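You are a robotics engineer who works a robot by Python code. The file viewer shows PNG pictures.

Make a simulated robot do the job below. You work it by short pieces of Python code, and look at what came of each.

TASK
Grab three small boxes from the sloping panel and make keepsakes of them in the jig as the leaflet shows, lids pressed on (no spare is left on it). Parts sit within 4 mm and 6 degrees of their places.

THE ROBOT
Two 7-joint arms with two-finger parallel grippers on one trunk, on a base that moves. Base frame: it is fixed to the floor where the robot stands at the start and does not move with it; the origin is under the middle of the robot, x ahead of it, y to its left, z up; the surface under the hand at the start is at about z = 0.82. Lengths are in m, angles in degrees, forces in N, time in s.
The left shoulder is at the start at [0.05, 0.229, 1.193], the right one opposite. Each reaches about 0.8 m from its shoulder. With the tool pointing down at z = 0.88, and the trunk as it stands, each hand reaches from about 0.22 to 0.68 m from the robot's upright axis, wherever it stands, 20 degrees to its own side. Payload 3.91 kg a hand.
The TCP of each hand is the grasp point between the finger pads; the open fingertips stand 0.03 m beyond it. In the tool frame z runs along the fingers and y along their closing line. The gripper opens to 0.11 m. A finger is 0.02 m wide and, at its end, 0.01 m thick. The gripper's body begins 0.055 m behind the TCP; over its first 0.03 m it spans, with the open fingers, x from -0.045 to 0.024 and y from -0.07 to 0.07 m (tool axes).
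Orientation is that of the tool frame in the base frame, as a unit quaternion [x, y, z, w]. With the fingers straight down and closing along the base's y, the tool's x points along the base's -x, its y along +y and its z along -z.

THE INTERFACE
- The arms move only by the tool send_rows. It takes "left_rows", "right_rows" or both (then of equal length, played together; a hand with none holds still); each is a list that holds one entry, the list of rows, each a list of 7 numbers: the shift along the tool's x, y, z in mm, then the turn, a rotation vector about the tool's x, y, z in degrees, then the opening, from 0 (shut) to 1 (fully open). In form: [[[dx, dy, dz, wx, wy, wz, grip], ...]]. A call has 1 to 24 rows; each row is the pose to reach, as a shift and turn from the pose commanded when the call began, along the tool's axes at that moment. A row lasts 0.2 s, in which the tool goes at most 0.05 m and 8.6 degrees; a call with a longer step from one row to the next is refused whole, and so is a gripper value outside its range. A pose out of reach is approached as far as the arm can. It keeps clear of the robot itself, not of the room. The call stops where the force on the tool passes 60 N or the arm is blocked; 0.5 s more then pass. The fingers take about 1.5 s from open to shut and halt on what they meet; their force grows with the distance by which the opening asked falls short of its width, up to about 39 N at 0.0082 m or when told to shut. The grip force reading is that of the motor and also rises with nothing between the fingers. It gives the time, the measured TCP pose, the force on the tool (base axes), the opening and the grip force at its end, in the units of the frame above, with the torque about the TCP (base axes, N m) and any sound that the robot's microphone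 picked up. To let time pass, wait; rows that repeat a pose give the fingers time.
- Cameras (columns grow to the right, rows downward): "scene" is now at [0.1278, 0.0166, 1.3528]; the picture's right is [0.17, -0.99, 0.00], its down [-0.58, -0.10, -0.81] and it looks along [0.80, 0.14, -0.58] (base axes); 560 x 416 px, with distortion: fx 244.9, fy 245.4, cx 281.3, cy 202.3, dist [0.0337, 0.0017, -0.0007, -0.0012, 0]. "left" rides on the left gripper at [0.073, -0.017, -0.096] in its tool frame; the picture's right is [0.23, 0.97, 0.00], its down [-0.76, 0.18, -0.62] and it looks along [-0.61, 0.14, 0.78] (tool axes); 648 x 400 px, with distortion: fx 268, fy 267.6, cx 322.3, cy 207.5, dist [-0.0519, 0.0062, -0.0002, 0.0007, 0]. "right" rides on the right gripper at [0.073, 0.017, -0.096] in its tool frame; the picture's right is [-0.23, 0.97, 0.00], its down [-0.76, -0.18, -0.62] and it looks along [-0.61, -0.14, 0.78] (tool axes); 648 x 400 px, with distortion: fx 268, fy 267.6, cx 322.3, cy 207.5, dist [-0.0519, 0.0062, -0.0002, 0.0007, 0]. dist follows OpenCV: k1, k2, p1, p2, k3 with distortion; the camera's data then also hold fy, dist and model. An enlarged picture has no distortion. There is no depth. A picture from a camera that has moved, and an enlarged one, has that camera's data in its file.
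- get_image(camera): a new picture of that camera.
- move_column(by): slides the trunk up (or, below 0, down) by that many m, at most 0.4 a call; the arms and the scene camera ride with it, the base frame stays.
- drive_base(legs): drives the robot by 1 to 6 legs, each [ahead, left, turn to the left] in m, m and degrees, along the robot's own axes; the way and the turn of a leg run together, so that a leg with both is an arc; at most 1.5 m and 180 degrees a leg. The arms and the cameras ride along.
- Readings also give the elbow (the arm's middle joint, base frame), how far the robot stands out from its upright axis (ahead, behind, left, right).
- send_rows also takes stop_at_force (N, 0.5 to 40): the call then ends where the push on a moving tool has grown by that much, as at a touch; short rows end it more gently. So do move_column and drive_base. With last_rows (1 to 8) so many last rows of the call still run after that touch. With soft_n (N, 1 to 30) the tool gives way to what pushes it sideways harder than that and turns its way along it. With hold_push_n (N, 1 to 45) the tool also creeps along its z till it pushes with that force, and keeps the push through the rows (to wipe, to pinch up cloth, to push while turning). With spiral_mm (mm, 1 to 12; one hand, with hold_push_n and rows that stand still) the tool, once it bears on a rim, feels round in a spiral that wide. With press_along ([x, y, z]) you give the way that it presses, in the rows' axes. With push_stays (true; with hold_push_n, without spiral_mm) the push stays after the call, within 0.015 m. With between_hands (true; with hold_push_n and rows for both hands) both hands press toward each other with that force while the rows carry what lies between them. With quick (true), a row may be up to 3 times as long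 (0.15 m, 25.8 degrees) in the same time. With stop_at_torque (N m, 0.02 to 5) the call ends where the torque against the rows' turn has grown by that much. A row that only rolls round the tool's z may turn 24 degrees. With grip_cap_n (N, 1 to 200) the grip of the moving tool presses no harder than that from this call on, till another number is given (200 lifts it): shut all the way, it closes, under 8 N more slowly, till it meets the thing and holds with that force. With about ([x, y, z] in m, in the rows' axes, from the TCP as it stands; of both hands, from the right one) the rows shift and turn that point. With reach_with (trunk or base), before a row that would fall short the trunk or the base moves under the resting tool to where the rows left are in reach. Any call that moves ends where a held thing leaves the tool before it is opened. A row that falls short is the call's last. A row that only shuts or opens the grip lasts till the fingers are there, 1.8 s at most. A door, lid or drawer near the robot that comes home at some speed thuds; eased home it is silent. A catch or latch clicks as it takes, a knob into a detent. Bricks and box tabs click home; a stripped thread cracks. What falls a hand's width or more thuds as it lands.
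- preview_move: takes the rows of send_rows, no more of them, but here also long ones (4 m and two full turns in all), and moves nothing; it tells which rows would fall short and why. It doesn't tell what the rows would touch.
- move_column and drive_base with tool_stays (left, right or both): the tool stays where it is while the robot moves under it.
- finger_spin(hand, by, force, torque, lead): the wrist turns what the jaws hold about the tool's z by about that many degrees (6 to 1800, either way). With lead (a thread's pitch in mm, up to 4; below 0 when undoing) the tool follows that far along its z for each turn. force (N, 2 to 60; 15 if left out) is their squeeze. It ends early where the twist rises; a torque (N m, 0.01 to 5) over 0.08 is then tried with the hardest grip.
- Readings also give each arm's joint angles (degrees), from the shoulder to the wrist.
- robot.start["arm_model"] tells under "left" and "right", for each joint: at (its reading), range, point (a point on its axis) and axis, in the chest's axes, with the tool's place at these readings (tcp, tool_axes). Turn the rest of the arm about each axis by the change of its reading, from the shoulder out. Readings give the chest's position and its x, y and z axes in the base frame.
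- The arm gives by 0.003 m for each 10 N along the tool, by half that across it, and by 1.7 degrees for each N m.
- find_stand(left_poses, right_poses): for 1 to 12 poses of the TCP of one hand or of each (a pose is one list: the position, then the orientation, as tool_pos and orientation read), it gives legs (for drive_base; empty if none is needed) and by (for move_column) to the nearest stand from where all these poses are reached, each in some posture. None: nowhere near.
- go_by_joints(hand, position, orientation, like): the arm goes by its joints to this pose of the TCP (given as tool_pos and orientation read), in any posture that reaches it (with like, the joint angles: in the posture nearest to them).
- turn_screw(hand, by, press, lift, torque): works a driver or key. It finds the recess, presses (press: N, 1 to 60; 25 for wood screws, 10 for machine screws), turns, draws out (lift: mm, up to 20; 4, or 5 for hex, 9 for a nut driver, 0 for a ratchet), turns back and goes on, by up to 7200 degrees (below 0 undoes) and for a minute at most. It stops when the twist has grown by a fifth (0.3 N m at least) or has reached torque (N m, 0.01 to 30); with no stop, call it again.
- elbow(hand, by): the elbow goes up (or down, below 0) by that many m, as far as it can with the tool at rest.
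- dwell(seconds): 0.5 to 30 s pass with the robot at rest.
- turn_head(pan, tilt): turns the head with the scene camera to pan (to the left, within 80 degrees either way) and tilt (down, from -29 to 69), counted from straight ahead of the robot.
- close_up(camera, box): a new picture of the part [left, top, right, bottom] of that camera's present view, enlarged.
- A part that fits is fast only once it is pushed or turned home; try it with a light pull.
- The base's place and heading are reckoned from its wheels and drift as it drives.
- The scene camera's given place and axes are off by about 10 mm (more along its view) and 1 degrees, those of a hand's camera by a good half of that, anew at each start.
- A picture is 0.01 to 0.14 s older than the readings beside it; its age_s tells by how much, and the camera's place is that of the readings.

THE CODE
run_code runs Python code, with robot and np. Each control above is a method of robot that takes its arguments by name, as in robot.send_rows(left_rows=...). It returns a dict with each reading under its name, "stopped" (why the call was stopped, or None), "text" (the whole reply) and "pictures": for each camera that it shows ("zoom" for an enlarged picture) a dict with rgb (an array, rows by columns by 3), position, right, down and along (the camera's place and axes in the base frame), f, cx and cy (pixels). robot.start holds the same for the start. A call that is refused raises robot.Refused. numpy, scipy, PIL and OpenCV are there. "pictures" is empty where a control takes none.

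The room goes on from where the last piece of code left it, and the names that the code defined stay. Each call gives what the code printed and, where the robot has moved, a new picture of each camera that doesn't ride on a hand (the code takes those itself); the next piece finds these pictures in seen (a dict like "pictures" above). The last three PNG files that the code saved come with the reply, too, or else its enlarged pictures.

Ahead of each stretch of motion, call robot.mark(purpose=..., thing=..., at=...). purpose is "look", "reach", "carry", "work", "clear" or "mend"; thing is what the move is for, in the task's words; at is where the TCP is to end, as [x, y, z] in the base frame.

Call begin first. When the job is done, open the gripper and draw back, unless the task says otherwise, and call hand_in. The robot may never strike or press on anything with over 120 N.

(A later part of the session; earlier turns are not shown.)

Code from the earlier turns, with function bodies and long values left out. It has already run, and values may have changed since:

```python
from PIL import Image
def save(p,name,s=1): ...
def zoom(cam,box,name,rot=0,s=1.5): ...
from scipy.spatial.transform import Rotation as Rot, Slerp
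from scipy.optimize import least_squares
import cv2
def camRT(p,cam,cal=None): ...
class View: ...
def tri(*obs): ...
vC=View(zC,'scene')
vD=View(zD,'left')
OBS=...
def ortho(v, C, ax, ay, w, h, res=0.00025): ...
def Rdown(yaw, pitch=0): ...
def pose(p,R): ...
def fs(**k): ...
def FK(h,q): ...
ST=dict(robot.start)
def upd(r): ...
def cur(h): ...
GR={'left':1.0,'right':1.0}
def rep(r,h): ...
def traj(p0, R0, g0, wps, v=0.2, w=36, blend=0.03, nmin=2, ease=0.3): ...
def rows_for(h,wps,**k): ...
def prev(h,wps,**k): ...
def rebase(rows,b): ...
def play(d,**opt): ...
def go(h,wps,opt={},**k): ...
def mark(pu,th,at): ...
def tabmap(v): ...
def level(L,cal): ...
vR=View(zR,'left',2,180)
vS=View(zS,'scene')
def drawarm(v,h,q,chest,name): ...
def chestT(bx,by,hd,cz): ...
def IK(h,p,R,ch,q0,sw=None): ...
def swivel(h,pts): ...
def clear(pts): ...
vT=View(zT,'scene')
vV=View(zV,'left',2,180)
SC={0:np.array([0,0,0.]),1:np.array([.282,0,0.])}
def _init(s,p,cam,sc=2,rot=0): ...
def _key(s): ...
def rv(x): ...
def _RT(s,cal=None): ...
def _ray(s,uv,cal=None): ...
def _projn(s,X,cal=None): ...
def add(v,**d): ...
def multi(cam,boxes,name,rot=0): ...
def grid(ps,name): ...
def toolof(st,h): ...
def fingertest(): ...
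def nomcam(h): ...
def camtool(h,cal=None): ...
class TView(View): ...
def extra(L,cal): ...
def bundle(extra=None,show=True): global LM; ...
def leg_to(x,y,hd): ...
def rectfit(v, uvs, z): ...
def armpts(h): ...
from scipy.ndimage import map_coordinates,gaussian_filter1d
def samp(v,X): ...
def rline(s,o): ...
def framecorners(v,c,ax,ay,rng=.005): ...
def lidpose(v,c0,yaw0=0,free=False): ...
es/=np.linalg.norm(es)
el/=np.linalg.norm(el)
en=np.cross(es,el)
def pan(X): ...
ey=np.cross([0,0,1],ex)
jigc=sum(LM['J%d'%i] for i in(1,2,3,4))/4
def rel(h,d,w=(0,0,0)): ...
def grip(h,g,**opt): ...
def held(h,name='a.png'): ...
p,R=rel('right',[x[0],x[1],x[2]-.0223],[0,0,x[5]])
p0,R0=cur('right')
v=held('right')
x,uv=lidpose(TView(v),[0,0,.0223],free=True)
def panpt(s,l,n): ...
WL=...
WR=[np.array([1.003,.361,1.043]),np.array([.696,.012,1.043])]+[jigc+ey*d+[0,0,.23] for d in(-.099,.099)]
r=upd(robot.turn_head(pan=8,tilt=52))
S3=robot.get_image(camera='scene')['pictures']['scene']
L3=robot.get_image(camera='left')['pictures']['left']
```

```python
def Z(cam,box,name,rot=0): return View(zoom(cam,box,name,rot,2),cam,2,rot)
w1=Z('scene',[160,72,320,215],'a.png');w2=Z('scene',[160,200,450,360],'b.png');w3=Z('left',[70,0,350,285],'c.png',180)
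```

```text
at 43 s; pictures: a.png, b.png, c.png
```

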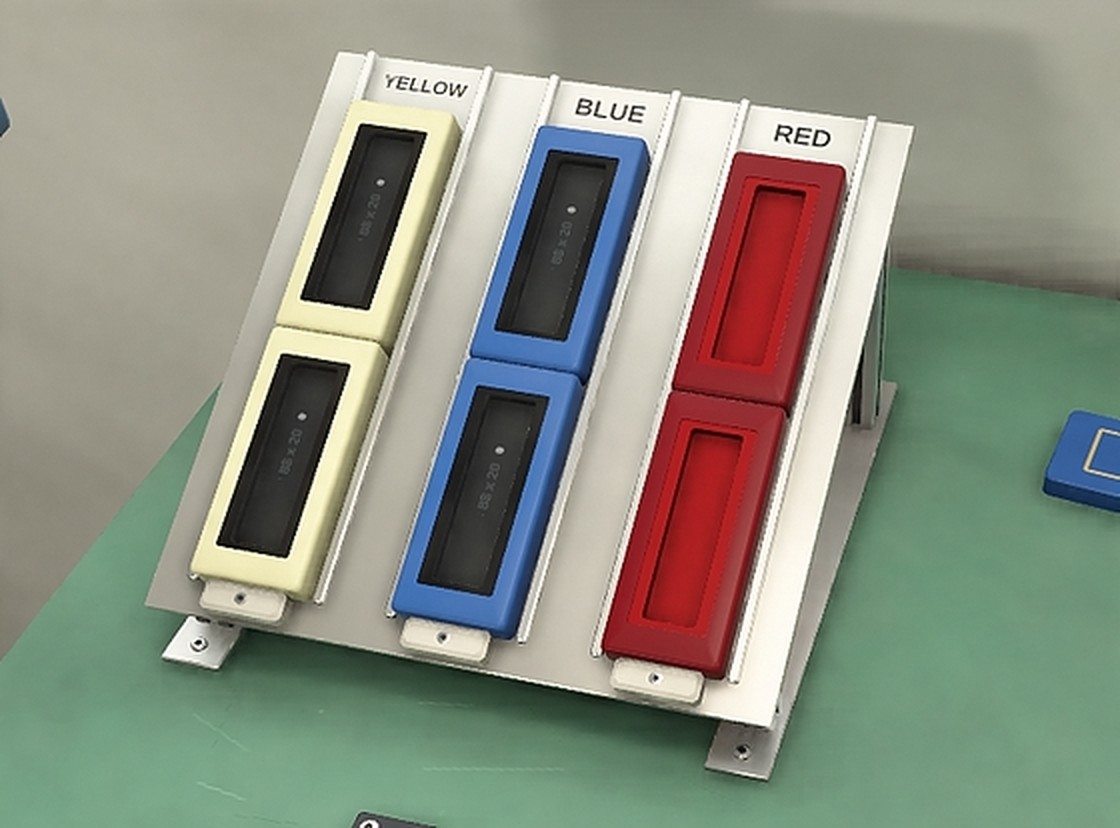

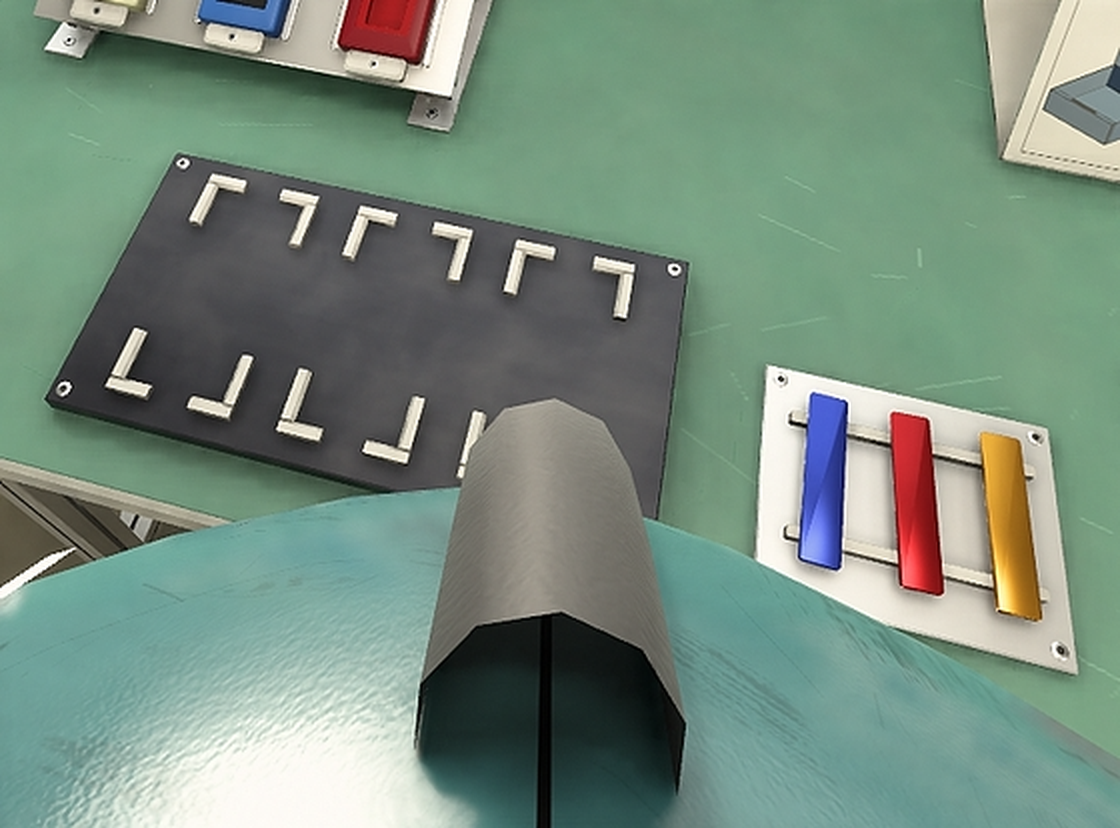

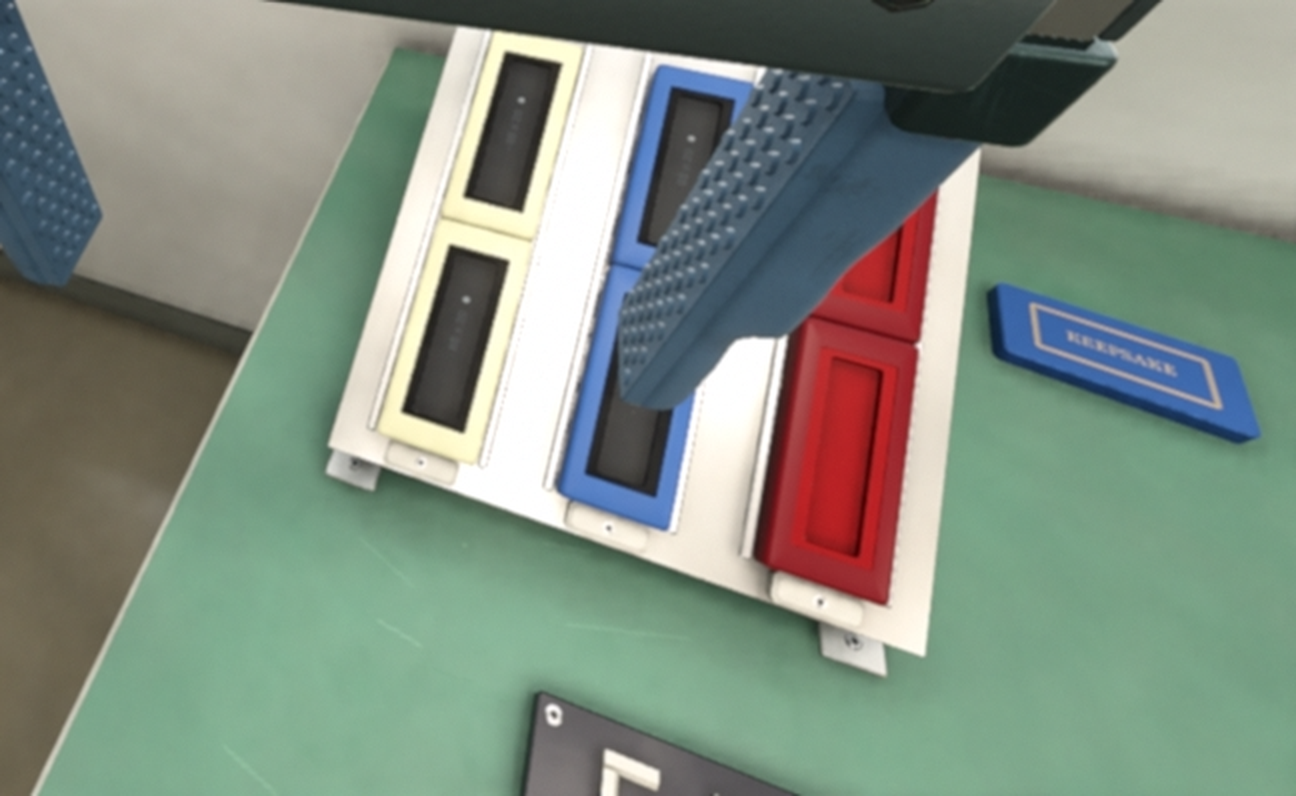

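```python
for k in('Y1','Y2','Y3','Y4'): del OBS[k]
del SC[2]
add(w1,Sy=(240,597),Sb=(442,637),Sr=(656,678),R1=(742,750),R2=(199,643),Dy1=(302,416),Dy2=(380,182),Db1=(499,450),Db2=(571,209),C1=(769,725),C2=(145,604),C3=(339,52),C4=(915,127))
add(vS,C3=(508,30));add(vR,C3=(484,40))
add(w2,J2=(64,388),J3=(182,162),J4=(674,269),P3=(781,379),P4=(1036,436),P1=(1061,650))
add(w3,J3=(553,714),Sy=(420,462),Sb=(608,527),Sr=(820,602),R1=(853,641),Dy1=(466,299),Dy2=(521,100),Db2=(691,138),C1=(924,657),B1=(1032,304),B2=(1206,361),B3=(1219,408),B4=(1037,346))
# insert corners of the yellow boxes and the upper blue box
add(vS,Ia=(178,423),Ib=(226,448),Ic=(356,230),Id=(406,249),Ie=(481,89),If=(532,107))
add(vR,Ia=(308,545),Ib=(375,555),Ic=(415,286),Id=(476,294),Ie=(485,111),If=(544,117))
add(w1,Ia=(214,544),Ib=(287,559),Ic=(299,300),Id=(368,310),Ie=(359,124),If=(426,132))
add(w3,Ia=(402,413),Ib=(464,434),Ic=(464,197),Id=(523,212),Ie=(506,51),If=(561,64))
bundle(extra)
ex=LM['J4']+LM['J3']-LM['J1']-LM['J2'];e2=LM['J2']+LM['J3']-LM['J1']-LM['J4'];ex=ex+np.cross(e2,[0,0,1]);ex[2]=0;ex/=np.linalg.norm(ex);ey=np.cross([0,0,1],ex);jigc=sum(LM['J%d'%i] for i in(1,2,3,4))/4
YAW=np.degrees(np.arctan2(ex[1],ex[0]));print('jig',jigc,YAW)
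for a_,b_ in(('C1','C4'),('C2','C3'),('Ia','Ie'),('Ib','If'),('Dy1','Dy2'),('Db1','Db2'),('Sr','Sy'),('R1','R2')):
    d=LM[b_]-LM[a_];print(a_,b_,np.linalg.norm(d).round(4),np.degrees([np.arcsin(d[2]/np.linalg.norm(d)),np.arctan2(d[1],d[0])]))
```

```text
cost 54.294867527761674 226
scene [ 9.2965 -6.4279 -2.1005] [-0.0207  0.4482  0.406 ] sd [0.9 1.  0.8] [0.09 0.08 0.07]
left [ 0.5864 -3.6034  4.7301] [-0.3579  0.2039  0.1084] sd [0.3 0.3 0.4] [0.11 0.08 0.08]
right [ 0.2554 -0.1434 -1.4813] [ 0.1756  0.1906 -0.4475] sd [0.4 0.5 0.6] [0.17 0.13 0.11]
('S', 0) [14.0336  0.5408] -0.300280393633637
('S', 1) [11.5628  0.3109] -0.25491097977544214
J1 [0.5458 0.3341 0.8313] [0.9 1.1 1.1] [0.2, 0.2, 0.3, 0.2]
J2 [0.5271 0.6472 0.8312] [0.7 0.8 1.1] [0.2, 0.3, 0.3, 0.1, 0.3]
J4 [0.6993 0.3434 0.8313] [1.  1.  1.1] [0.2, 0.1, 0.1, 0.2, 0.1, 0.1, 0.3]
P1 [0.5577 0.1348 0.8235] [1.1 1.3 1.1] [0.1, 0.2, 0.1, 0.1, 0.2, 0.2]
P2 [0.5497 0.2685 0.8235] [1.  1.1 1.1] [0.2, 0.3, 0.2, 0.1, 0.7]
P3 [0.6533 0.2746 0.8235] [1.  1.1 1.1] [0.1, 0.2, 0.1, 0.2, 0.4, 0.2, 0.2]
P4 [0.6613 0.1408 0.8235] [1.2 1.3 1.1] [0.2, 0.1, 0.1, 0.4, 0.3]
R1 [0.773  0.52   0.8232] [1.  0.8 1.1] [0.6, 0.1, 1.2, 0.6, 0.2, 0.2, 0.2]
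R2 [0.7568 0.7891 0.8232] [1.  1.  1.1] [0.2, 0.2, 0.4, 0.2]
Sr [0.7684 0.5567 0.8656] [0.9 0.7 1. ] [0.3, 0.1, 0.1, 0.2, 0.2, 0.5, 0.2]
J3 [0.6806 0.6564 0.8313] [0.8 0.7 1.1] [0.1, 0.3, 0.2, 0.2, 0.5, 0.2]
Sb [0.7629 0.6548 0.8654] [0.9 0.7 1. ] [0.1, 0.1, 0.2, 0.2, 0.3]
Sy [0.7571 0.7524 0.8654] [0.9 0.8 1.1] [0.1, 0.4, 0.5, 0.4, 0.3]
Dy1 [0.841  0.7571 0.9026] [1.  0.9 1. ] [0.2, 0.1, 0.2, 0.4, 0.2]
Dy2 [0.9569 0.7643 0.9537] [1.3 1.  1. ] [0.2, 0.4, 0.3, 0.2, 0.2]
Db1 [0.8463 0.6591 0.9028] [1.1 0.9 1.1] [0.2, 0.1, 0.2, 0.2, 0.2]
Db2 [0.9632 0.6666 0.9536] [1.3 0.9 1. ] [0.1, 0.1, 0.1]
C1 [0.769  0.5044 0.8514] [0.9 0.8 1. ] [0.6, 0.4, 0.5, 0.6, 0.8, 0.4]
C4 [1.0452 0.5205 0.9765] [1.8 1.2 1.2] [0.3, 0.5, 0.3, 0.5]
C2 [0.7508 0.8031 0.8512] [1.  1.1 1.2] [0.2, 0.1, 0.1, 0.1, 0.3]
B1 [1.0363 0.4044 0.8294] [1.5 1.1 1.2] [0.2, 0.1, 0.2]
B2 [1.03   0.3104 0.8298] [1.5 1.2 1.2] [0.1, 0.2, 0.2]
B3 [0.9953 0.3126 0.8292] [1.4 1.2 1.2] [0.1, 0.1, 0.1]
B4 [1.0014 0.4068 0.8295] [1.4 1.1 1.2] [0.2, 0.2, 0.3]
C3 [1.0269 0.8178 0.9765] [1.8 1.7 1.3] [0.2, 0.9, 0.7]
Ia [0.7738 0.7704 0.8776] [0.9 0.9 1.1] [0.5, 0.2, 0.9, 0.4]
Ib [0.7761 0.7357 0.8774] [0.9 0.8 1.1] [0.2, 0.8, 0.5, 0.3]
Ic [0.8901 0.7776 0.9283] [1.1 0.9 1.1] [0.6, 0.2, 0.6, 0.7]
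Id [0.8921 0.7427 0.929 ] [1.1 0.9 1. ] [0.2, 0.3, 0.2, 0.5]
Ie [0.9787 0.7826 0.969 ] [1.3 1.  1.1] [0.4, 0.6, 0.3, 0.2]
If [0.9815 0.7487 0.9686] [1.3 1.  1. ] [0.3, 0.2, 0.5, 0.6]
jig [0.6132 0.4953 0.8313] 3.4269074172317424
C1 C4 0.3036 [24.3285  3.3216]
C2 C3 0.3035 [24.3781  3.0457]
Ia Ie 0.2247 [24.0022  3.4183]
Ib If 0.2251 [23.9137  3.6103]
Dy1 Dy2 0.1269 [23.7717  3.5308]
Db1 Db2 0.1276 [23.4537  3.6607]
Sr Sy 0.196 [-0.0516 93.3138]
R1 R2 0.2696 [ 0.0056 93.4529]
at 43 s; pictures: none, as the robot has not moved
```

```python
SL=24.0
es=ex*np.cos(np.radians(SL))+np.array([0,0,np.sin(np.radians(SL))]);en=np.cross(es,ey)
BX={'yellow':sum(LM[k] for k in('Ic','Id','Ie','If'))/4};BX['blue']=BX['yellow']-.098*ey;BX['red']=BX['yellow']-.196*ey
Rp=Rdown(YAW,SL);print(Rp.as_matrix()[:,2],en)
wp=[(BX['yellow']+en*.10-es*.02,Rp,.66),(BX['yellow']+en*.055,Rp,70/110)]
prev('left',wp)
mark('reach','yellow box',BX['yellow']+en*.021)
r=go('left',wp,v=[.2,.12])
u1=held('left')
```

```text
[ 0.406   0.0243 -0.9135] [-0.406  -0.0243  0.9135]
10 rows: left hand would fall short: row 8, 9, 10 (row 8: joint 1, 2 at its end (1 is at the shoulder); short by 0.029 m and 1.0 degrees; another posture of the arm reaches the last pose; with reach_with the robot looks for a place from which the rows are in reach)
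t 44.8 stopped: None | left [0.8752 0.7613 1.0328] yaw 3.69 z [ 0.3933  0.0207 -0.9192] F [-0.9, 1.7, 0.5] T [-0.03, 0.01, 0.03] w 0.0717 gf 0.0 q [-67.2, 146.2, 47.5, 65.3, 114.1, -50.9, 16.6] elbow [0.5109, 0.7893, 1.2833]
    ['left hand out of reach, approached as far as the arm can: row 8 (row 8: joint 1, 2 at its end (1 is at the shoulder); short by 0.014 m and 1.0 degrees)', "left joints allow a turn about the tool's z of: [190.0, -150.0]"]
at 45 s; pictures: scene, a.png
```

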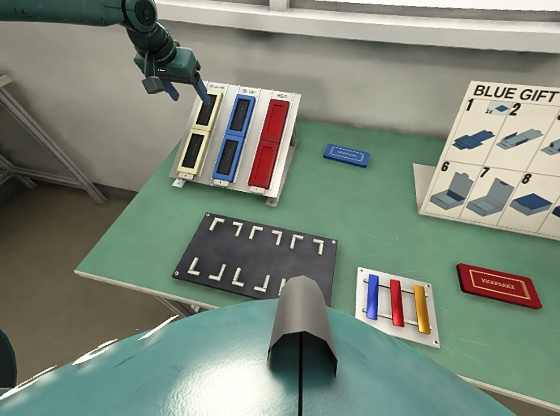

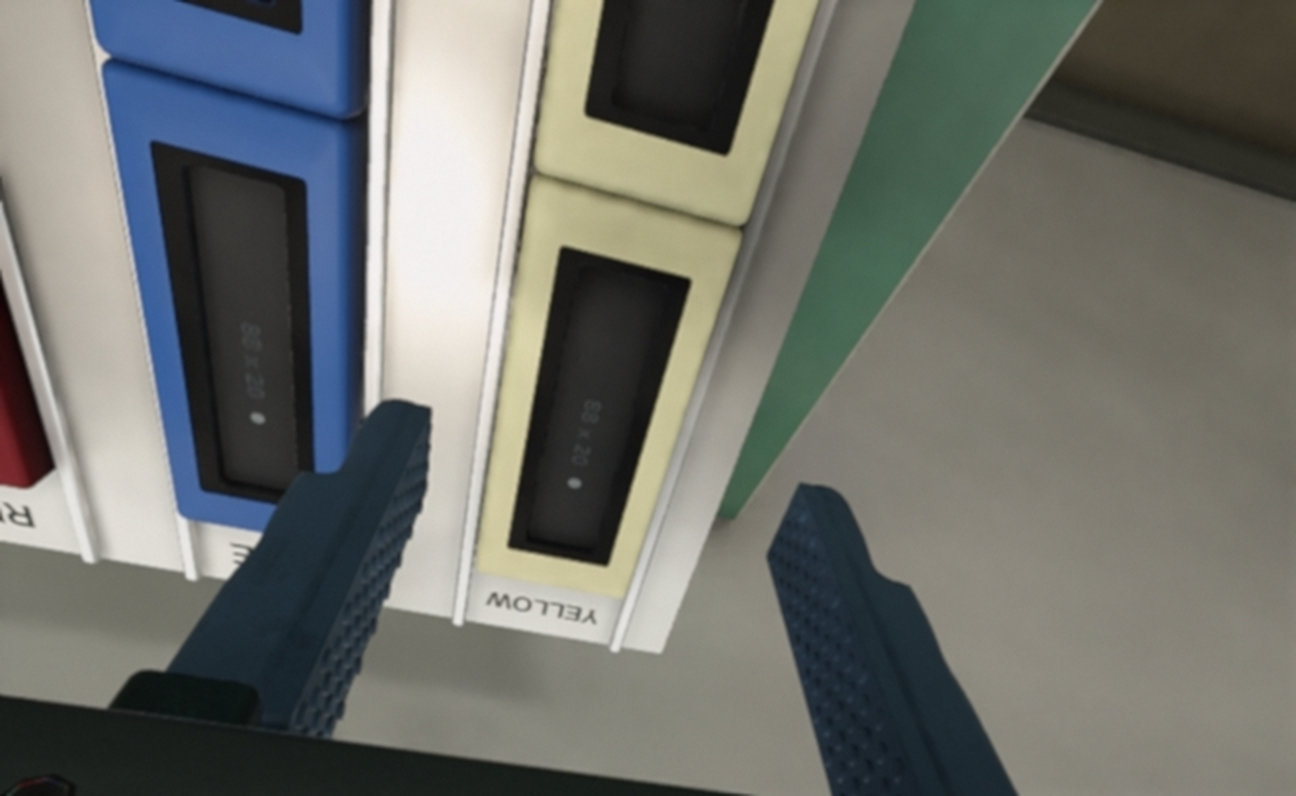

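```python
add(u1,Ic=(692,280),Id=(562,246),Ie=(609,566),If=(507,546),Dy2=(574,483),Db2=(258,418))
def CH(): return Rot.from_matrix(np.array(ST['chest axes']).T),np.array(ST['chest position'])
Rc,tc=CH();qn=np.array(ST['left_joint angles'])
ph=BX['yellow']+en*.10
qt,e,pts,s_=IK('left',ph,Rp,CH(),np.array([100,30,-100,45,100,-60,20.]),95);print(qt.round(0),e)
def jpath(a,b,n=25): return np.array([Rc.apply(FK('left',a+(b-a)*s)[0])+tc for s in np.linspace(0,1,n)])
def stats(P):
    d=P[-1]-P[0];t=np.clip((P-P[0])@d/(d@d),0,1)
    return np.linalg.norm(np.diff(P,axis=0),axis=1).sum(),np.linalg.norm(P-P[0]-t[:,None]*d,axis=1).max(),P[:,2].min()
print('direct',stats(jpath(qn,qt)))
res=[]
for q2 in(60,70,80,88):
  for q1 in(60,90,110):
    for roll in(0,10,20,35):
      for q4 in(70,85,100,115,130):
        qm=np.array([q1,q2,0,q4,qn[4],qn[5],qn[6]])
        best=min(np.arange(-140,140,5.),key=lambda q3:np.linalg.norm(FK('left',[q1,q2,q3,q4,0,0,0])[2][5]-[.6,.4,.05+roll*.004]))
        qm[2]=best
        s=least_squares(lambda w:Rot.from_matrix((Rc.inv()*Rp).as_matrix().T@FK('left',np.r_[qm[:4],w])[1]).as_rotvec(),qm[4:]);qm[4:]=s.x
        P=jpath(qn,qm,13);L_,dv,zm=stats(P)
        res.append((L_+np.linalg.norm(P[-1]-ph),dv,zm,qm.round(0),P[-1]))
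for r_ in sorted(res,key=lambda r:r[0])[:8]: print(r_)
```

```text
[ 95.  37. -97.  59.  89. -66.  17.] 4.6940538296511e-05
direct (np.float64(1.287610316598991), np.float64(0.51626626771684), np.float64(0.8807810178230944))
(np.float64(0.8684409016015313), np.float64(0.1896365171892722), np.float64(1.0318877961787911), array([ 60.,  88., -40., 130.,  88., -86.,  35.]), array([0.5956, 0.7601, 1.1063]))
(np.float64(0.871348099001007), np.float64(0.15739462987882333), np.float64(1.0318877961787911), array([ 60.,  88., -40., 115.,  89., -86.,  20.]), array([0.6207, 0.8335, 1.118 ]))
(np.float64(0.8728321538737769), np.float64(0.18561774303439155), np.float64(1.0318877961787911), array([ 60.,  80., -40., 115.,  84., -89.,  25.]), array([0.6472, 0.808 , 1.1055]))
(np.float64(0.8766128391590101), np.float64(0.20119517139194187), np.float64(1.0318877961787911), array([ 60.,  88., -45., 130.,  85., -83.,  35.]), array([0.6024, 0.7607, 1.0845]))
(np.float64(0.8785051194479792), np.float64(0.16917932414708664), np.float64(1.0318877961787911), array([ 60.,  88., -45., 115.,  87., -82.,  20.]), array([0.6285, 0.8342, 1.093 ]))
(np.float64(0.8802912463039505), np.float64(0.21236312073626304), np.float64(1.0318877961787911), array([ 60.,  80., -40., 130.,  83., -91.,  40.]), array([0.6135, 0.7375, 1.0984]))
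(np.float64(0.8820780878238788), np.float64(0.2007667296922593), np.float64(1.0318877961787911), array([ 60.,  80., -45., 115.,  81., -84.,  26.]), array([0.6553, 0.806 , 1.0806]))
(np.float64(0.8883990274173983), np.float64(0.2163931811522697), np.float64(1.0318877961787911), array([ 60.,  70., -35., 115.,  79., -98.,  30.]), array([0.6659, 0.7763, 1.1164]))
at 45 s; pictures: none, as the robot has not moved
```

```python
qm=np.array([62,85,-43,115,86,-85,22.]);pm=Rc.apply(FK('left',qm)[0])+tc
qm,e,_,_=IK('left',pm,Rp,CH(),qm);print(pm,qm,e,stats(jpath(qn,qm)))
mark('reach','yellow box',pm)
try:
    r=upd(robot.go_by_joints(hand='left',position=[float(a) for a in pm],orientation=[float(a) for a in Rp.as_quat()],like=[float(a) for a in qm]));rep(r,'left')
    GR['left']=70/110
    wp=[(BX['yellow']+en*.10-es*.02,Rp,None),(BX['yellow']+en*.055,Rp,None)]
    prev('left',wp)
except robot.Refused as e: print('refused',e)
```

```text
[0.637  0.825  1.1105] [ 62.4882  83.9568 -42.9089 114.0381  86.3773 -86.9308  21.9701] 7.318977976033513e-06 (np.float64(0.6086812460732637), np.float64(0.17294160556972443), np.float64(1.0318877961787911))
t 49.4 stopped: None | left [0.6381 0.8251 1.1112] yaw 3.75 z [ 0.4025  0.0269 -0.915 ] F [0.7, 0.0, -0.6] T [-0.01, 0.0, -0.02] w 0.0717 gf 0.1 q [56.1, 83.1, -36.6, 114.2, 85.3, -87.6, 22.3] elbow [0.2883, 0.8988, 1.1846]
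11 rows: every row is in reach
at 49 s; pictures: scene
```

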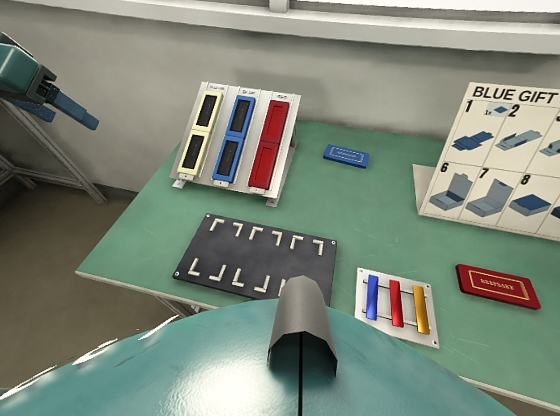

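```python
def check(h,rows):
    n=len(rows)
    if n>24: rows=[rows[i] for i in np.linspace(0,n-1,24).round().astype(int)]
    t=robot.preview_move(**{h+'_rows':[rows]})['text']
    if 'every row is in reach' not in t: raise RuntimeError(t)
def go(h,wps,opt={},**k):
    rows=rows_for(h,wps,**k);check(h,rows);return play({h:rows},**opt)
def edgecorners(v,c,ax,ay,L_,W_,rng=.003,sign=1,wt=(1,1,1),mg=.004):
    lines=[];ns=[]
    for al,nr,half,off in((ay,-ax,W_/2,L_/2),(ax,ay,L_/2,W_/2),(ay,ax,W_/2,L_/2),(ax,-ay,L_/2,W_/2)):
        ss=np.linspace(-half+mg,half-mg,25);oo=np.linspace(-rng,rng,121)
        col,ok=samp(v,c+ss[:,None,None]*al+(off+oo)[None,:,None]*nr);S=[];O=[]
        for i in range(len(ss)):
            if not ok[i].all(): continue
            g=sign*gaussian_filter1d(col[i]@np.array(wt,float),.00025/(oo[1]-oo[0]),order=1,mode='nearest');k=g.argmax()
            m=np.abs(oo-oo[k])<.0007;w=np.clip(g-.5*g[k],0,None)*m
            if w.sum()>0: S.append(ss[i]);O.append((w@oo)/w.sum())
        pl,n_=rline(S,O);ns.append(n_)
        P=np.array([c+s*al+(off+np.polyval(pl,s))*nr for s in(-half,half)]);u=v.proj(P);lines.append(np.cross([*u[0],1],[*u[1],1]))
    return np.array([(lambda x:x[:2]/x[2])(np.cross(lines[i],lines[j])) for i,j in((3,0),(0,1),(1,2),(2,3))]),ns
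IL,IW=.0975,.0347
def rc(L_,W_): return np.array([[-L_/2,-W_/2,0],[-L_/2,W_/2,0],[L_/2,W_/2,0],[L_/2,-W_/2,0]])
WT={'yellow':(1,1,1),'blue':(1,1,1),'red':(-1,1,1)}
def rectpose(v,c0,L_,W_,wt,w0=(0,0,0),free=True,tag='box',rng=.003,fixz=False):
    x=np.array([*c0,*w0],float);x0=x.copy()
    for it in range(3):
        R=rv(x[3:]);uv,ns=edgecorners(v,x[:3],R[:,0],R[:,1],L_,W_,rng=rng if it==0 else .002,wt=wt)
        s=least_squares(lambda x:np.concatenate([(v.proj(x[:3]+rc(L_,W_)@rv(x[3:]).T)-uv).ravel(),(x[3:5]-x0[3:5])*(10 if free and it>0 else 1e4),[(x[2]-x0[2])*(1e5 if fixz else 0)]]),x,x_scale=.01);x=s.x
    print(tag,(x[:3]*1000).round(2),np.degrees(x[3:]).round(2),'res px',np.abs(s.fun[:8]).max().round(2),ns)
    return x,uv
def boxpose(v,c0,col,**k): return rectpose(v,c0,IL,IW,WT[col],**k)
mark('reach','yellow box',BX['yellow']+en*.021)
r=go('left',wp,v=[.2,.12])
u2=held('left');x,uv=boxpose(TView(u2),[0,0,.055],'yellow');boxpose(TView(u2),[0,0,.055],'yellow',free=False)
Image.fromarray(ortho(TView(u2),x[:3],-rv(x[3:])[:,0],rv(x[3:])[:,1],.1,.16,.0002)).save('b.png')
```

```text
t 52.2 stopped: None | left [0.9123 0.7606 0.9983] yaw 3.08 z [ 0.4081  0.0245 -0.9126] F [-0.5, -0.4, 0.3] T [0.0, 0.01, -0.02] w 0.0691 gf 0.0 q [73.5, 28.3, -54.4, 51.2, 57.4, -77.3, 8.6] elbow [0.537, 0.77, 1.1237]
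    ["left joints allow a turn about the tool's z of: [180.0, -170.0]"]
box [-2.04  0.76 52.93] [-0.23  0.99 -0.41] res px 0.33 [25, 25, 25, 25]
box [-2.34  0.88 53.94] [-0.    0.   -0.31] res px 1.2 [25, 25, 25, 25]
at 52 s; pictures: scene, a.png, b.png
```

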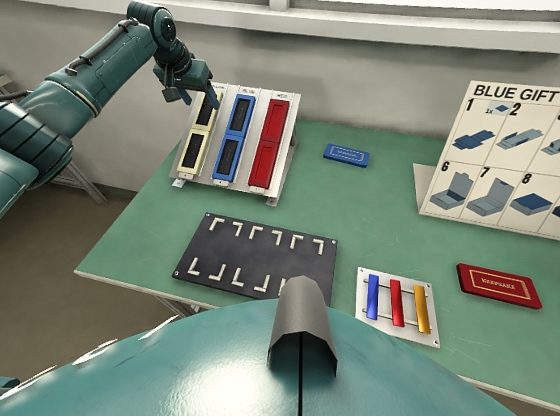

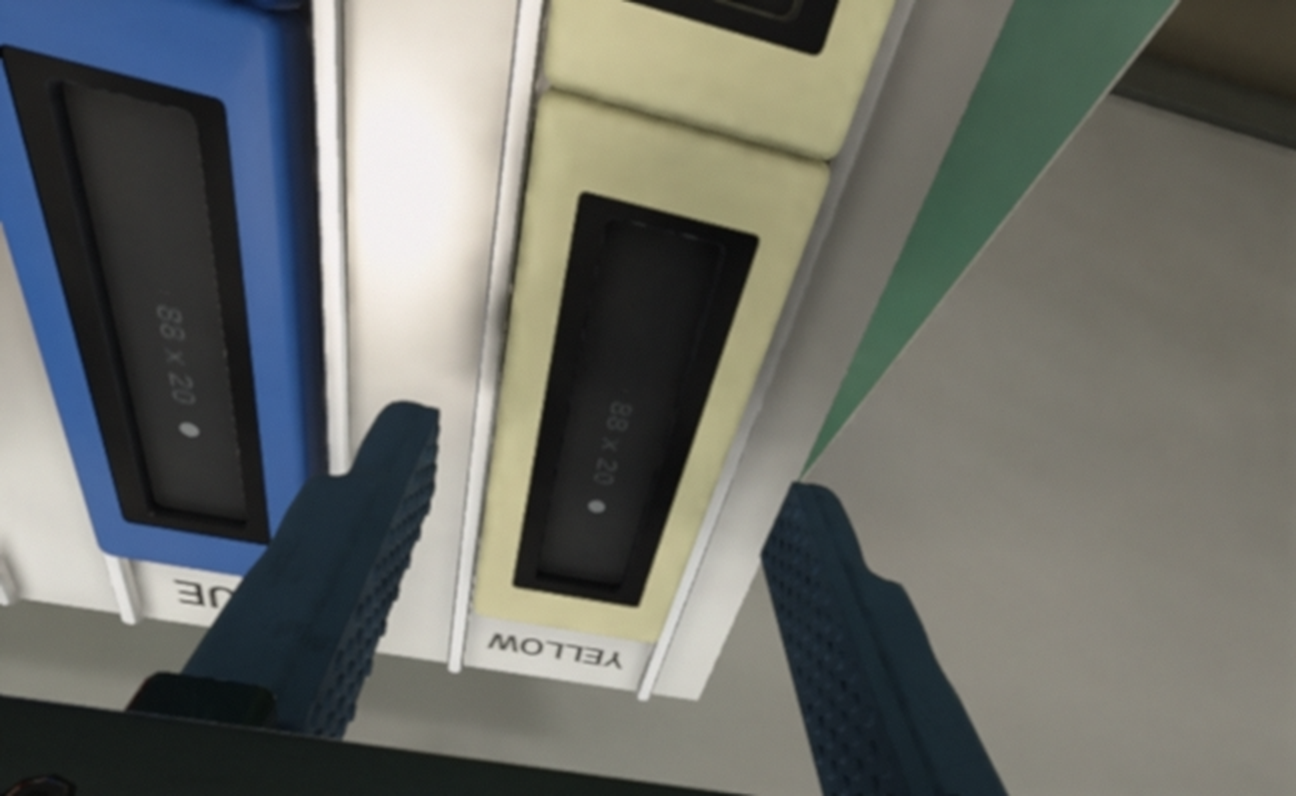

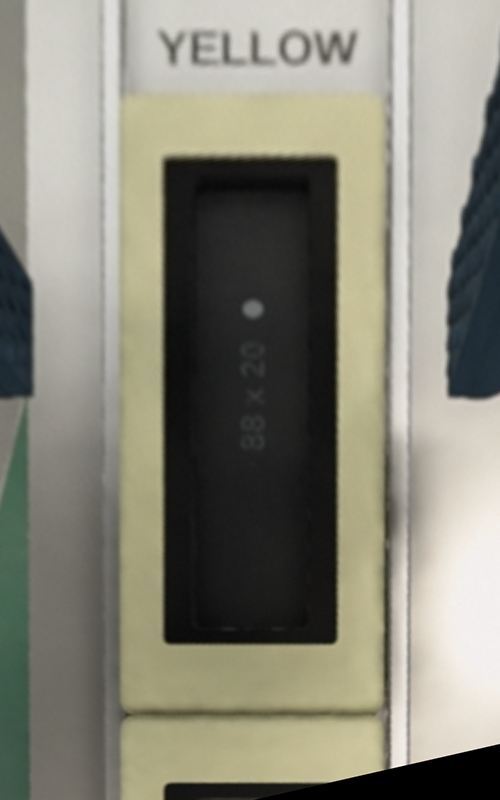

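```python
add(u2,If=tuple(uv[0]),Ie=tuple(uv[1]),Ic=tuple(uv[2]),Id=tuple(uv[3]),Dy2=(597,506),Db2=(189,430),C3=(699,700))
for o in([(u2,(645,697)),(u1,(616,650)),(w1,(372,52)),(vS,(531,35))],[(u2,(455,670)),(u1,(458,623)),(w1,(490,67)),(vS,(623,63))],[(u2,(699,700)),(u1,(662,653)),(w1,(339,52)),(vS,(508,30))]):
    X,e=tri(*o);print((X-BX['yellow'])@en,(X-BX['yellow'])@ey,e)
tv=TView(u2)
s=least_squares(lambda y:(tv.proj(y[:3]+rc(IL,y[4])@rv([0,0,y[3]]).T)-uv).ravel(),[0,0,.054,0,IW],x_scale=.01);print(s.x*1000,s.fun)
for v_ in(w1,vS,u1):
    uv_,ns=edgecorners(v_,BX['yellow'],es,ey,IL,IW);P=np.array([v_.onplane(u,BX['yellow'],en) for u in uv_]);print(np.linalg.norm(P-np.roll(P,1,0),axis=1)*1000)
```

```text
-0.012422476152827435 0.03229781605603123 [np.float64(0.4), np.float64(1.0), np.float64(0.4), np.float64(0.5)]
-0.012184894780859016 -0.03139725353858929 [np.float64(0.3), np.float64(0.6), np.float64(0.6), np.float64(0.3)]
-0.016172297211125147 0.0521406515398775 [np.float64(0.4), np.float64(0.9), np.float64(0.6), np.float64(0.3)]
[-2.4548  0.9269 54.2597 -5.2421 35.1572] [-0.3209 -0.0427  0.3     0.0854 -0.1944 -0.1131  0.2066  0.0812]
[98.7626 35.6851 98.5301 35.5724]
[98.5938 35.6151 98.6841 35.4232]
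[98.1964 35.3294 98.1478 35.1315]
at 52 s; pictures: none, as the robot has not moved
```

```python
IL,IW=.0981,.03535
x,uv=boxpose(TView(u2),[0,0,.055],'yellow',free=False)
p,R=rel('left',[x[0],x[1],x[2]-.021],[0,0,x[5]])
r=go('left',[(p,R,63/110)],v=.08)
def close(h,ws,cap=12): return play({h:[[0,0,0,0,0,0,g/110] for g in ws]},grip_cap_n=cap)
r=close('left',(59,55,51))
u3=held('left');x,uv=boxpose(TView(u3),[0,0,.021],'yellow')
```

```text
box [-2.91  1.03 55.14] [-0.   0.  -0.3] res px 0.29 [25, 25, 25, 25]
t 53.6 stopped: None | left [0.9299 0.7615 0.9692] yaw 3.15 z [ 0.4064  0.021  -0.9135] F [0.1, 0.4, -0.4] T [0.03, 0.0, -0.02] w 0.0628 gf 0.2 q [73.7, 23.3, -54.5, 40.2, 56.7, -72.0, 3.8] elbow [0.5514, 0.7414, 1.121]
    ["left joints allow a turn about the tool's z of: [180.0, -170.0]"]
t 54.4 stopped: None | left [0.93   0.7615 0.9693] yaw 3.15 z [ 0.4064  0.021  -0.9135] F [-0.1, 1.0, 0.1] T [-0.01, 0.0, 0.0] w 0.0549 gf 10.8 q [73.7, 23.3, -54.5, 40.2, 56.7, -72.0, 3.8] elbow [0.5514, 0.7414, 1.121]
    ["left joints allow a turn about the tool's z of: [180.0, -170.0]"]
box [ 0.92 -0.12 20.62] [ 0.02  0.19 -0.29] res px 0.16 [25, 25, 25, 25]
at 54 s; pictures: scene, a.png
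```

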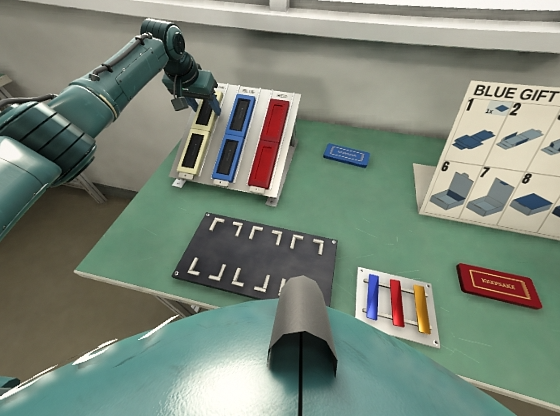

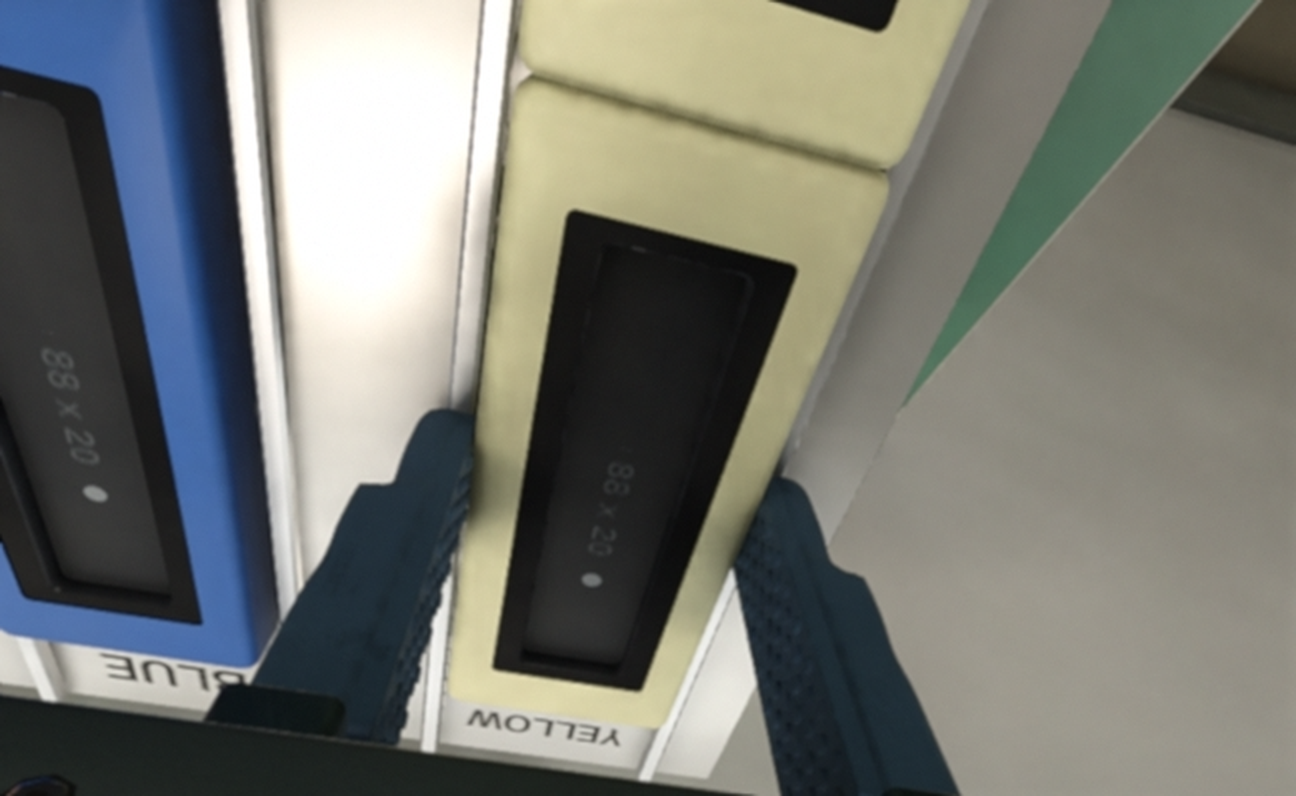

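```python
ZP=.830
NEST={c:(jigc+ey*d)*[1,1,0]+[0,0,ZP] for c,d in(('yellow',.098),('blue',0),('red',-.098))}
R0d=Rdown(YAW);up=np.array([0,0,1.])
def carrybox(col):
    p0,R0=cur('left');N=NEST[col]
    mark('carry',col+' box',N+up*.037)
    return go('left',[(p0+en*.035+es*.003,R0,None),(N+up*.095+ex*.015,R0d,None),(N+up*.052,R0d,None)],v=[.08,.2,.1])
r=carrybox('yellow')
u4=Z('left',[0,0,648,300],'a.png');x,uv=boxpose(TView(u4),[0,0,.021],'yellow')
```

```text
t 58.1 stopped: None | left [0.6087 0.5921 0.881 ] yaw 3.67 z [ 0.002   0.0001 -1.    ] F [-0.3, -0.6, 0.0] T [-0.01, 0.0, 0.02] w 0.0547 gf 11.1 q [45.6, 46.6, -63.4, 120.5, 60.9, -97.3, 58.5] elbow [0.4244, 0.8282, 1.0422]
    ["left joints allow a turn about the tool's z of: [240.0, -120.0]"]
box [ 0.75 -0.15 21.07] [ 0.05  0.16 -0.25] res px 0.37 [24, 25, 25, 25]
at 58 s; pictures: scene, a.png
```

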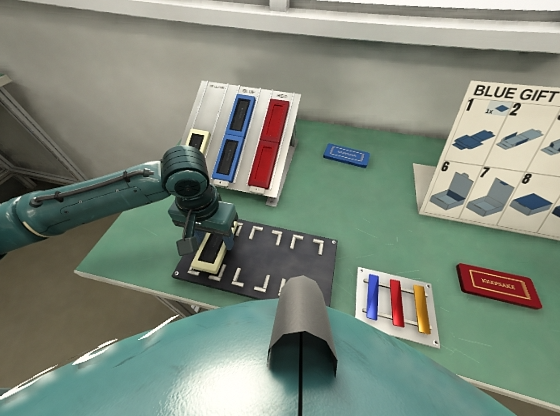

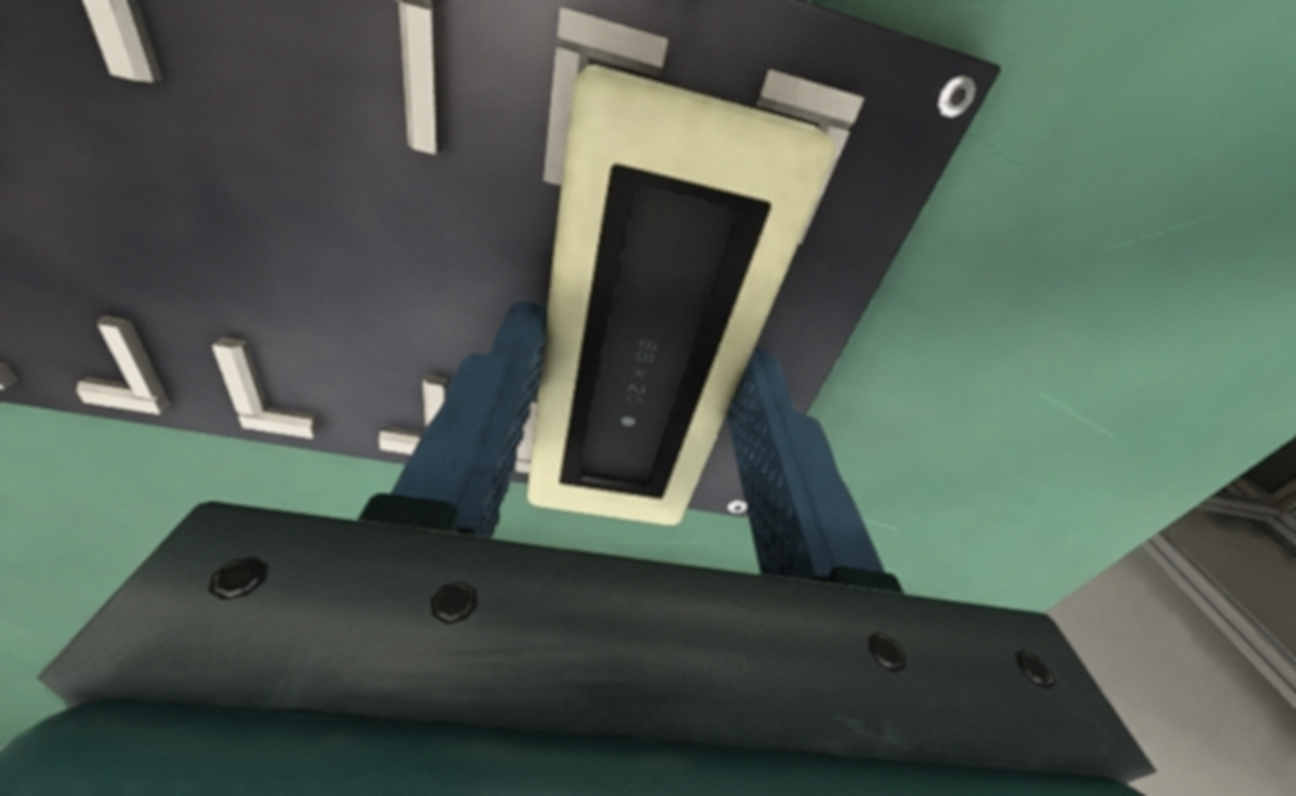

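```python
JP=dict(a=28.5,t=7.,h=5.,ch=2.5,L=65.,s0=35.,e0=10.)
def jigpieces(P):
    a,t,h,ch,L_,s0,e0=[P[k] for k in('a','t','h','ch','L','s0','e0')];out=[]
    sec=[(0,0),(t,0),(t,h),(ch,h),(0,h-ch)]
    for cy in(98,0,-98):
        for sx in(1,-1):
            for sy in(1,-1):
                out.append([[sx*s,cy+sy*(a+d),z] for s in(s0,L_) for d,z in sec])
                out.append([[sx*(L_+d),cy+sy*s,z] for s in(e0,a+t) for d,z in sec])
    return np.array(out)/1000
def jigedges(v,R,t,P,rng=6):
    V=jigpieces(P);U=v.projn((V@R.T+t).reshape(-1,3)).reshape(len(V),-1,2);im=v.p['rgb'].astype(float);H,W=im.shape[:2];E=[]
    hulls=[cv2.convexHull(u.astype(np.float32),returnPoints=False).ravel() for u in U]
    for i,(u,hl) in enumerate(zip(U,hulls)):
        if np.abs(u).max()>3000: continue
        mate=U[i^1][hulls[i^1]].astype(np.float32)
        for a_,b_ in zip(hl,np.roll(hl,-1)):
            d=u[b_]-u[a_];l_=np.linalg.norm(d)
            if l_<6: continue
            n=np.array([d[1],-d[0]])/l_
            if n@(u[a_]-u.mean(0))<0: n=-n
            for s in np.linspace(0,1,int(min(l_/4,12))+2)[1:-1]:
                q=u[a_]+s*d
                if not(rng+3<q[0]<W-rng-4 and rng+3<q[1]<H-rng-4) or cv2.pointPolygonTest(mate,(float(q[0]),float(q[1])),True)>-3: continue
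                oo=np.arange(-rng-2.5,rng+2.51,.25);Q=q+oo[:,None]*n
                c=np.stack([map_coordinates(im[...,k],[Q[:,1],Q[:,0]],order=1) for k in range(3)],-1)
                g=-gaussian_filter1d(c.mean(1),2,order=1);g[:10]=0;g[-10:]=0;k=g.argmax()
                if k<10: continue
                ci,co=c[k-10],c[k+10]
                if ci.mean()-co.mean()<45 or ci[2]/ci[0]<.82 or ci[2]/ci[0]>1.05 or abs(co[1]-co[0])>9 or co.mean()>115: continue
                w=np.clip(g-.5*g[k],0,None)*(np.abs(oo-oo[k])<2);E.append((i,a_,b_,q+n*(w@oo)/w.sum()))
    return E
def jigres(v,R,t,P,E):
    V=jigpieces(P);U=v.projn((V@R.T+t).reshape(-1,3)).reshape(len(V),-1,2)
    i,a_,b_=[np.array([e[k] for e in E]) for k in range(3)];q=np.array([e[3] for e in E])
    d=U[i,b_]-U[i,a_];d/=np.linalg.norm(d,axis=1)[:,None];w=q-U[i,a_];return d[:,0]*w[:,1]-d[:,1]*w[:,0]
FLIP=np.diag([-1.,1,-1]);RJ=np.stack([ex,ey,up],1)
tv=TView(u4)
s=least_squares(lambda y:(tv.proj(y[:3]+np.array([[-.0769,.0588,.0013],[.0769,.0588,.0013]])@(rv([0,0,y[3]])@FLIP).T)-[[957,96],[737,507]]).ravel(),[0,0,.051,0],x_scale=.01);print('nest by screws',s.x[:3]*1000,np.degrees(s.x[3]))
VS=[(tv,rv([0,0,s.x[3]])@FLIP,s.x[:3]-rv([0,0,s.x[3]])@[0,.098,0])]+[(v_,RJ,NEST['blue']) for v_ in(vD,vT,vV,vC,w2)]
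keys=list(JP);y=np.r_[[JP[k] for k in keys],np.zeros(4*len(VS))]
def RTi(y,i): z=y[7+4*i:11+4*i]/1000;return rv([0,0,z[3]*10])@VS[i][1],VS[i][2]+z[:3]
for it in range(3):
    P=dict(zip(keys,y));Es=[jigedges(VS[i][0],*RTi(y,i),P,4) for i in range(len(VS))]
    s=least_squares(lambda y:np.concatenate([jigres(VS[i][0],*RTi(y,i),dict(zip(keys,y)),Es[i]) for i in range(len(VS))]),y,loss='soft_l1',f_scale=.3);y=s.x
JP=dict(zip(keys,y));print({k:round(v_,2) for k,v_ in JP.items()},[len(e) for e in Es],np.median(np.abs(s.fun)));print(y[7:].reshape(-1,4))
def nestpose(v,col,c0,free=False):
    dy={'yellow':.098,'blue':0,'red':-.098}[col];x=np.array([*c0,0,0,0.])
    def RT(x): R=rv(x[3:])@FLIP;return R,x[:3]-R@[0,dy,0]
    for rng in(8,5,3,2):
        E=jigedges(v,*RT(x),JP,rng)
        s=least_squares(lambda x:np.r_[jigres(v,*RT(x),JP,E),x[3:5]*(1 if free and rng<5 else 1e5)],x,loss='soft_l1',f_scale=.3,x_scale=.01);x=s.x
    print('nest',(x[:3]*1000).round(2),np.degrees(x[3:]).round(2),len(E),'med px',np.median(np.abs(s.fun)).round(2));return x
xn=nestpose(tv,'yellow',[0,0,.051]);nestpose(tv,'yellow',[0,0,.051],True)
```

```text
nest by screws [ 0.1053  0.8759 50.835 ] 0.21799211001201868
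{'a': np.float64(28.69), 't': np.float64(6.77), 'h': np.float64(1.33), 'ch': np.float64(2.97), 'L': np.float64(64.68), 's0': np.float64(36.76), 'e0': np.float64(12.28)} [189, 392, 329, 249, 265, 183] 0.24298084761522176
[[-0.2986  0.0357 -4.2571 -0.308 ]
 [ 0.0436  0.1056  4.4026 -0.0136]
 [ 0.2609  0.7634  3.7543  0.0072]
 [-0.0975  0.1982  4.3749  0.0043]
 [-0.0451  0.3879  4.3762  0.0383]
 [ 0.2091  0.1733  3.8294 -0.0625]]
nest [ 0.04  0.9  46.6 ] [-0.    0.    0.05] 176 med px 0.16
nest [ 0.04  0.91 46.23] [-0.17 -0.    0.05] 179 med px 0.13
at 58 s; pictures: none, as the robot has not moved
```

```python
def lower(h,xo,xt,dz,v=.022,F=6):
    d=xt[:2]-xo[:2];w=[0,0,xt[5]-xo[5]]
    p1,R=rel(h,[d[0],d[1],min(.003,dz*.3)],w);p2,_=rel(h,[d[0],d[1],dz],w)
    return go(h,[(p1,R,None),(p2,R,None)],opt=dict(stop_at_force=F),v=v,ease=.2)
r=lower('left',x,xn,xn[2]+.0042-x[2]-.016+.0006)
u5=Z('left',[0,0,648,300],'a.png');x,uv=boxpose(TView(u5),[0,0,.021],'yellow');xn=nestpose(TView(u5),'yellow',[0,0,.033])
```

```text
t 59.8 stopped: None | left [0.6091 0.5937 0.8664] yaw 3.67 z [ 0.0021 -0.0019 -1.    ] F [-0.8, 0.1, -1.0] T [0.02, 0.01, -0.02] w 0.0547 gf 11.5 q [44.3, 46.6, -64.1, 119.3, 59.3, -95.5, 57.6] elbow [0.4188, 0.8248, 1.0375]
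    ["left joints allow a turn about the tool's z of: [240.0, -130.0]"]
box [ 0.74 -0.15 21.07] [ 0.07  0.16 -0.25] res px 0.36 [24, 25, 25, 25]
nest [ 0.08 -0.46 32.97] [-0.    0.    0.05] 212 med px 0.23
at 60 s; pictures: scene, a.png
```

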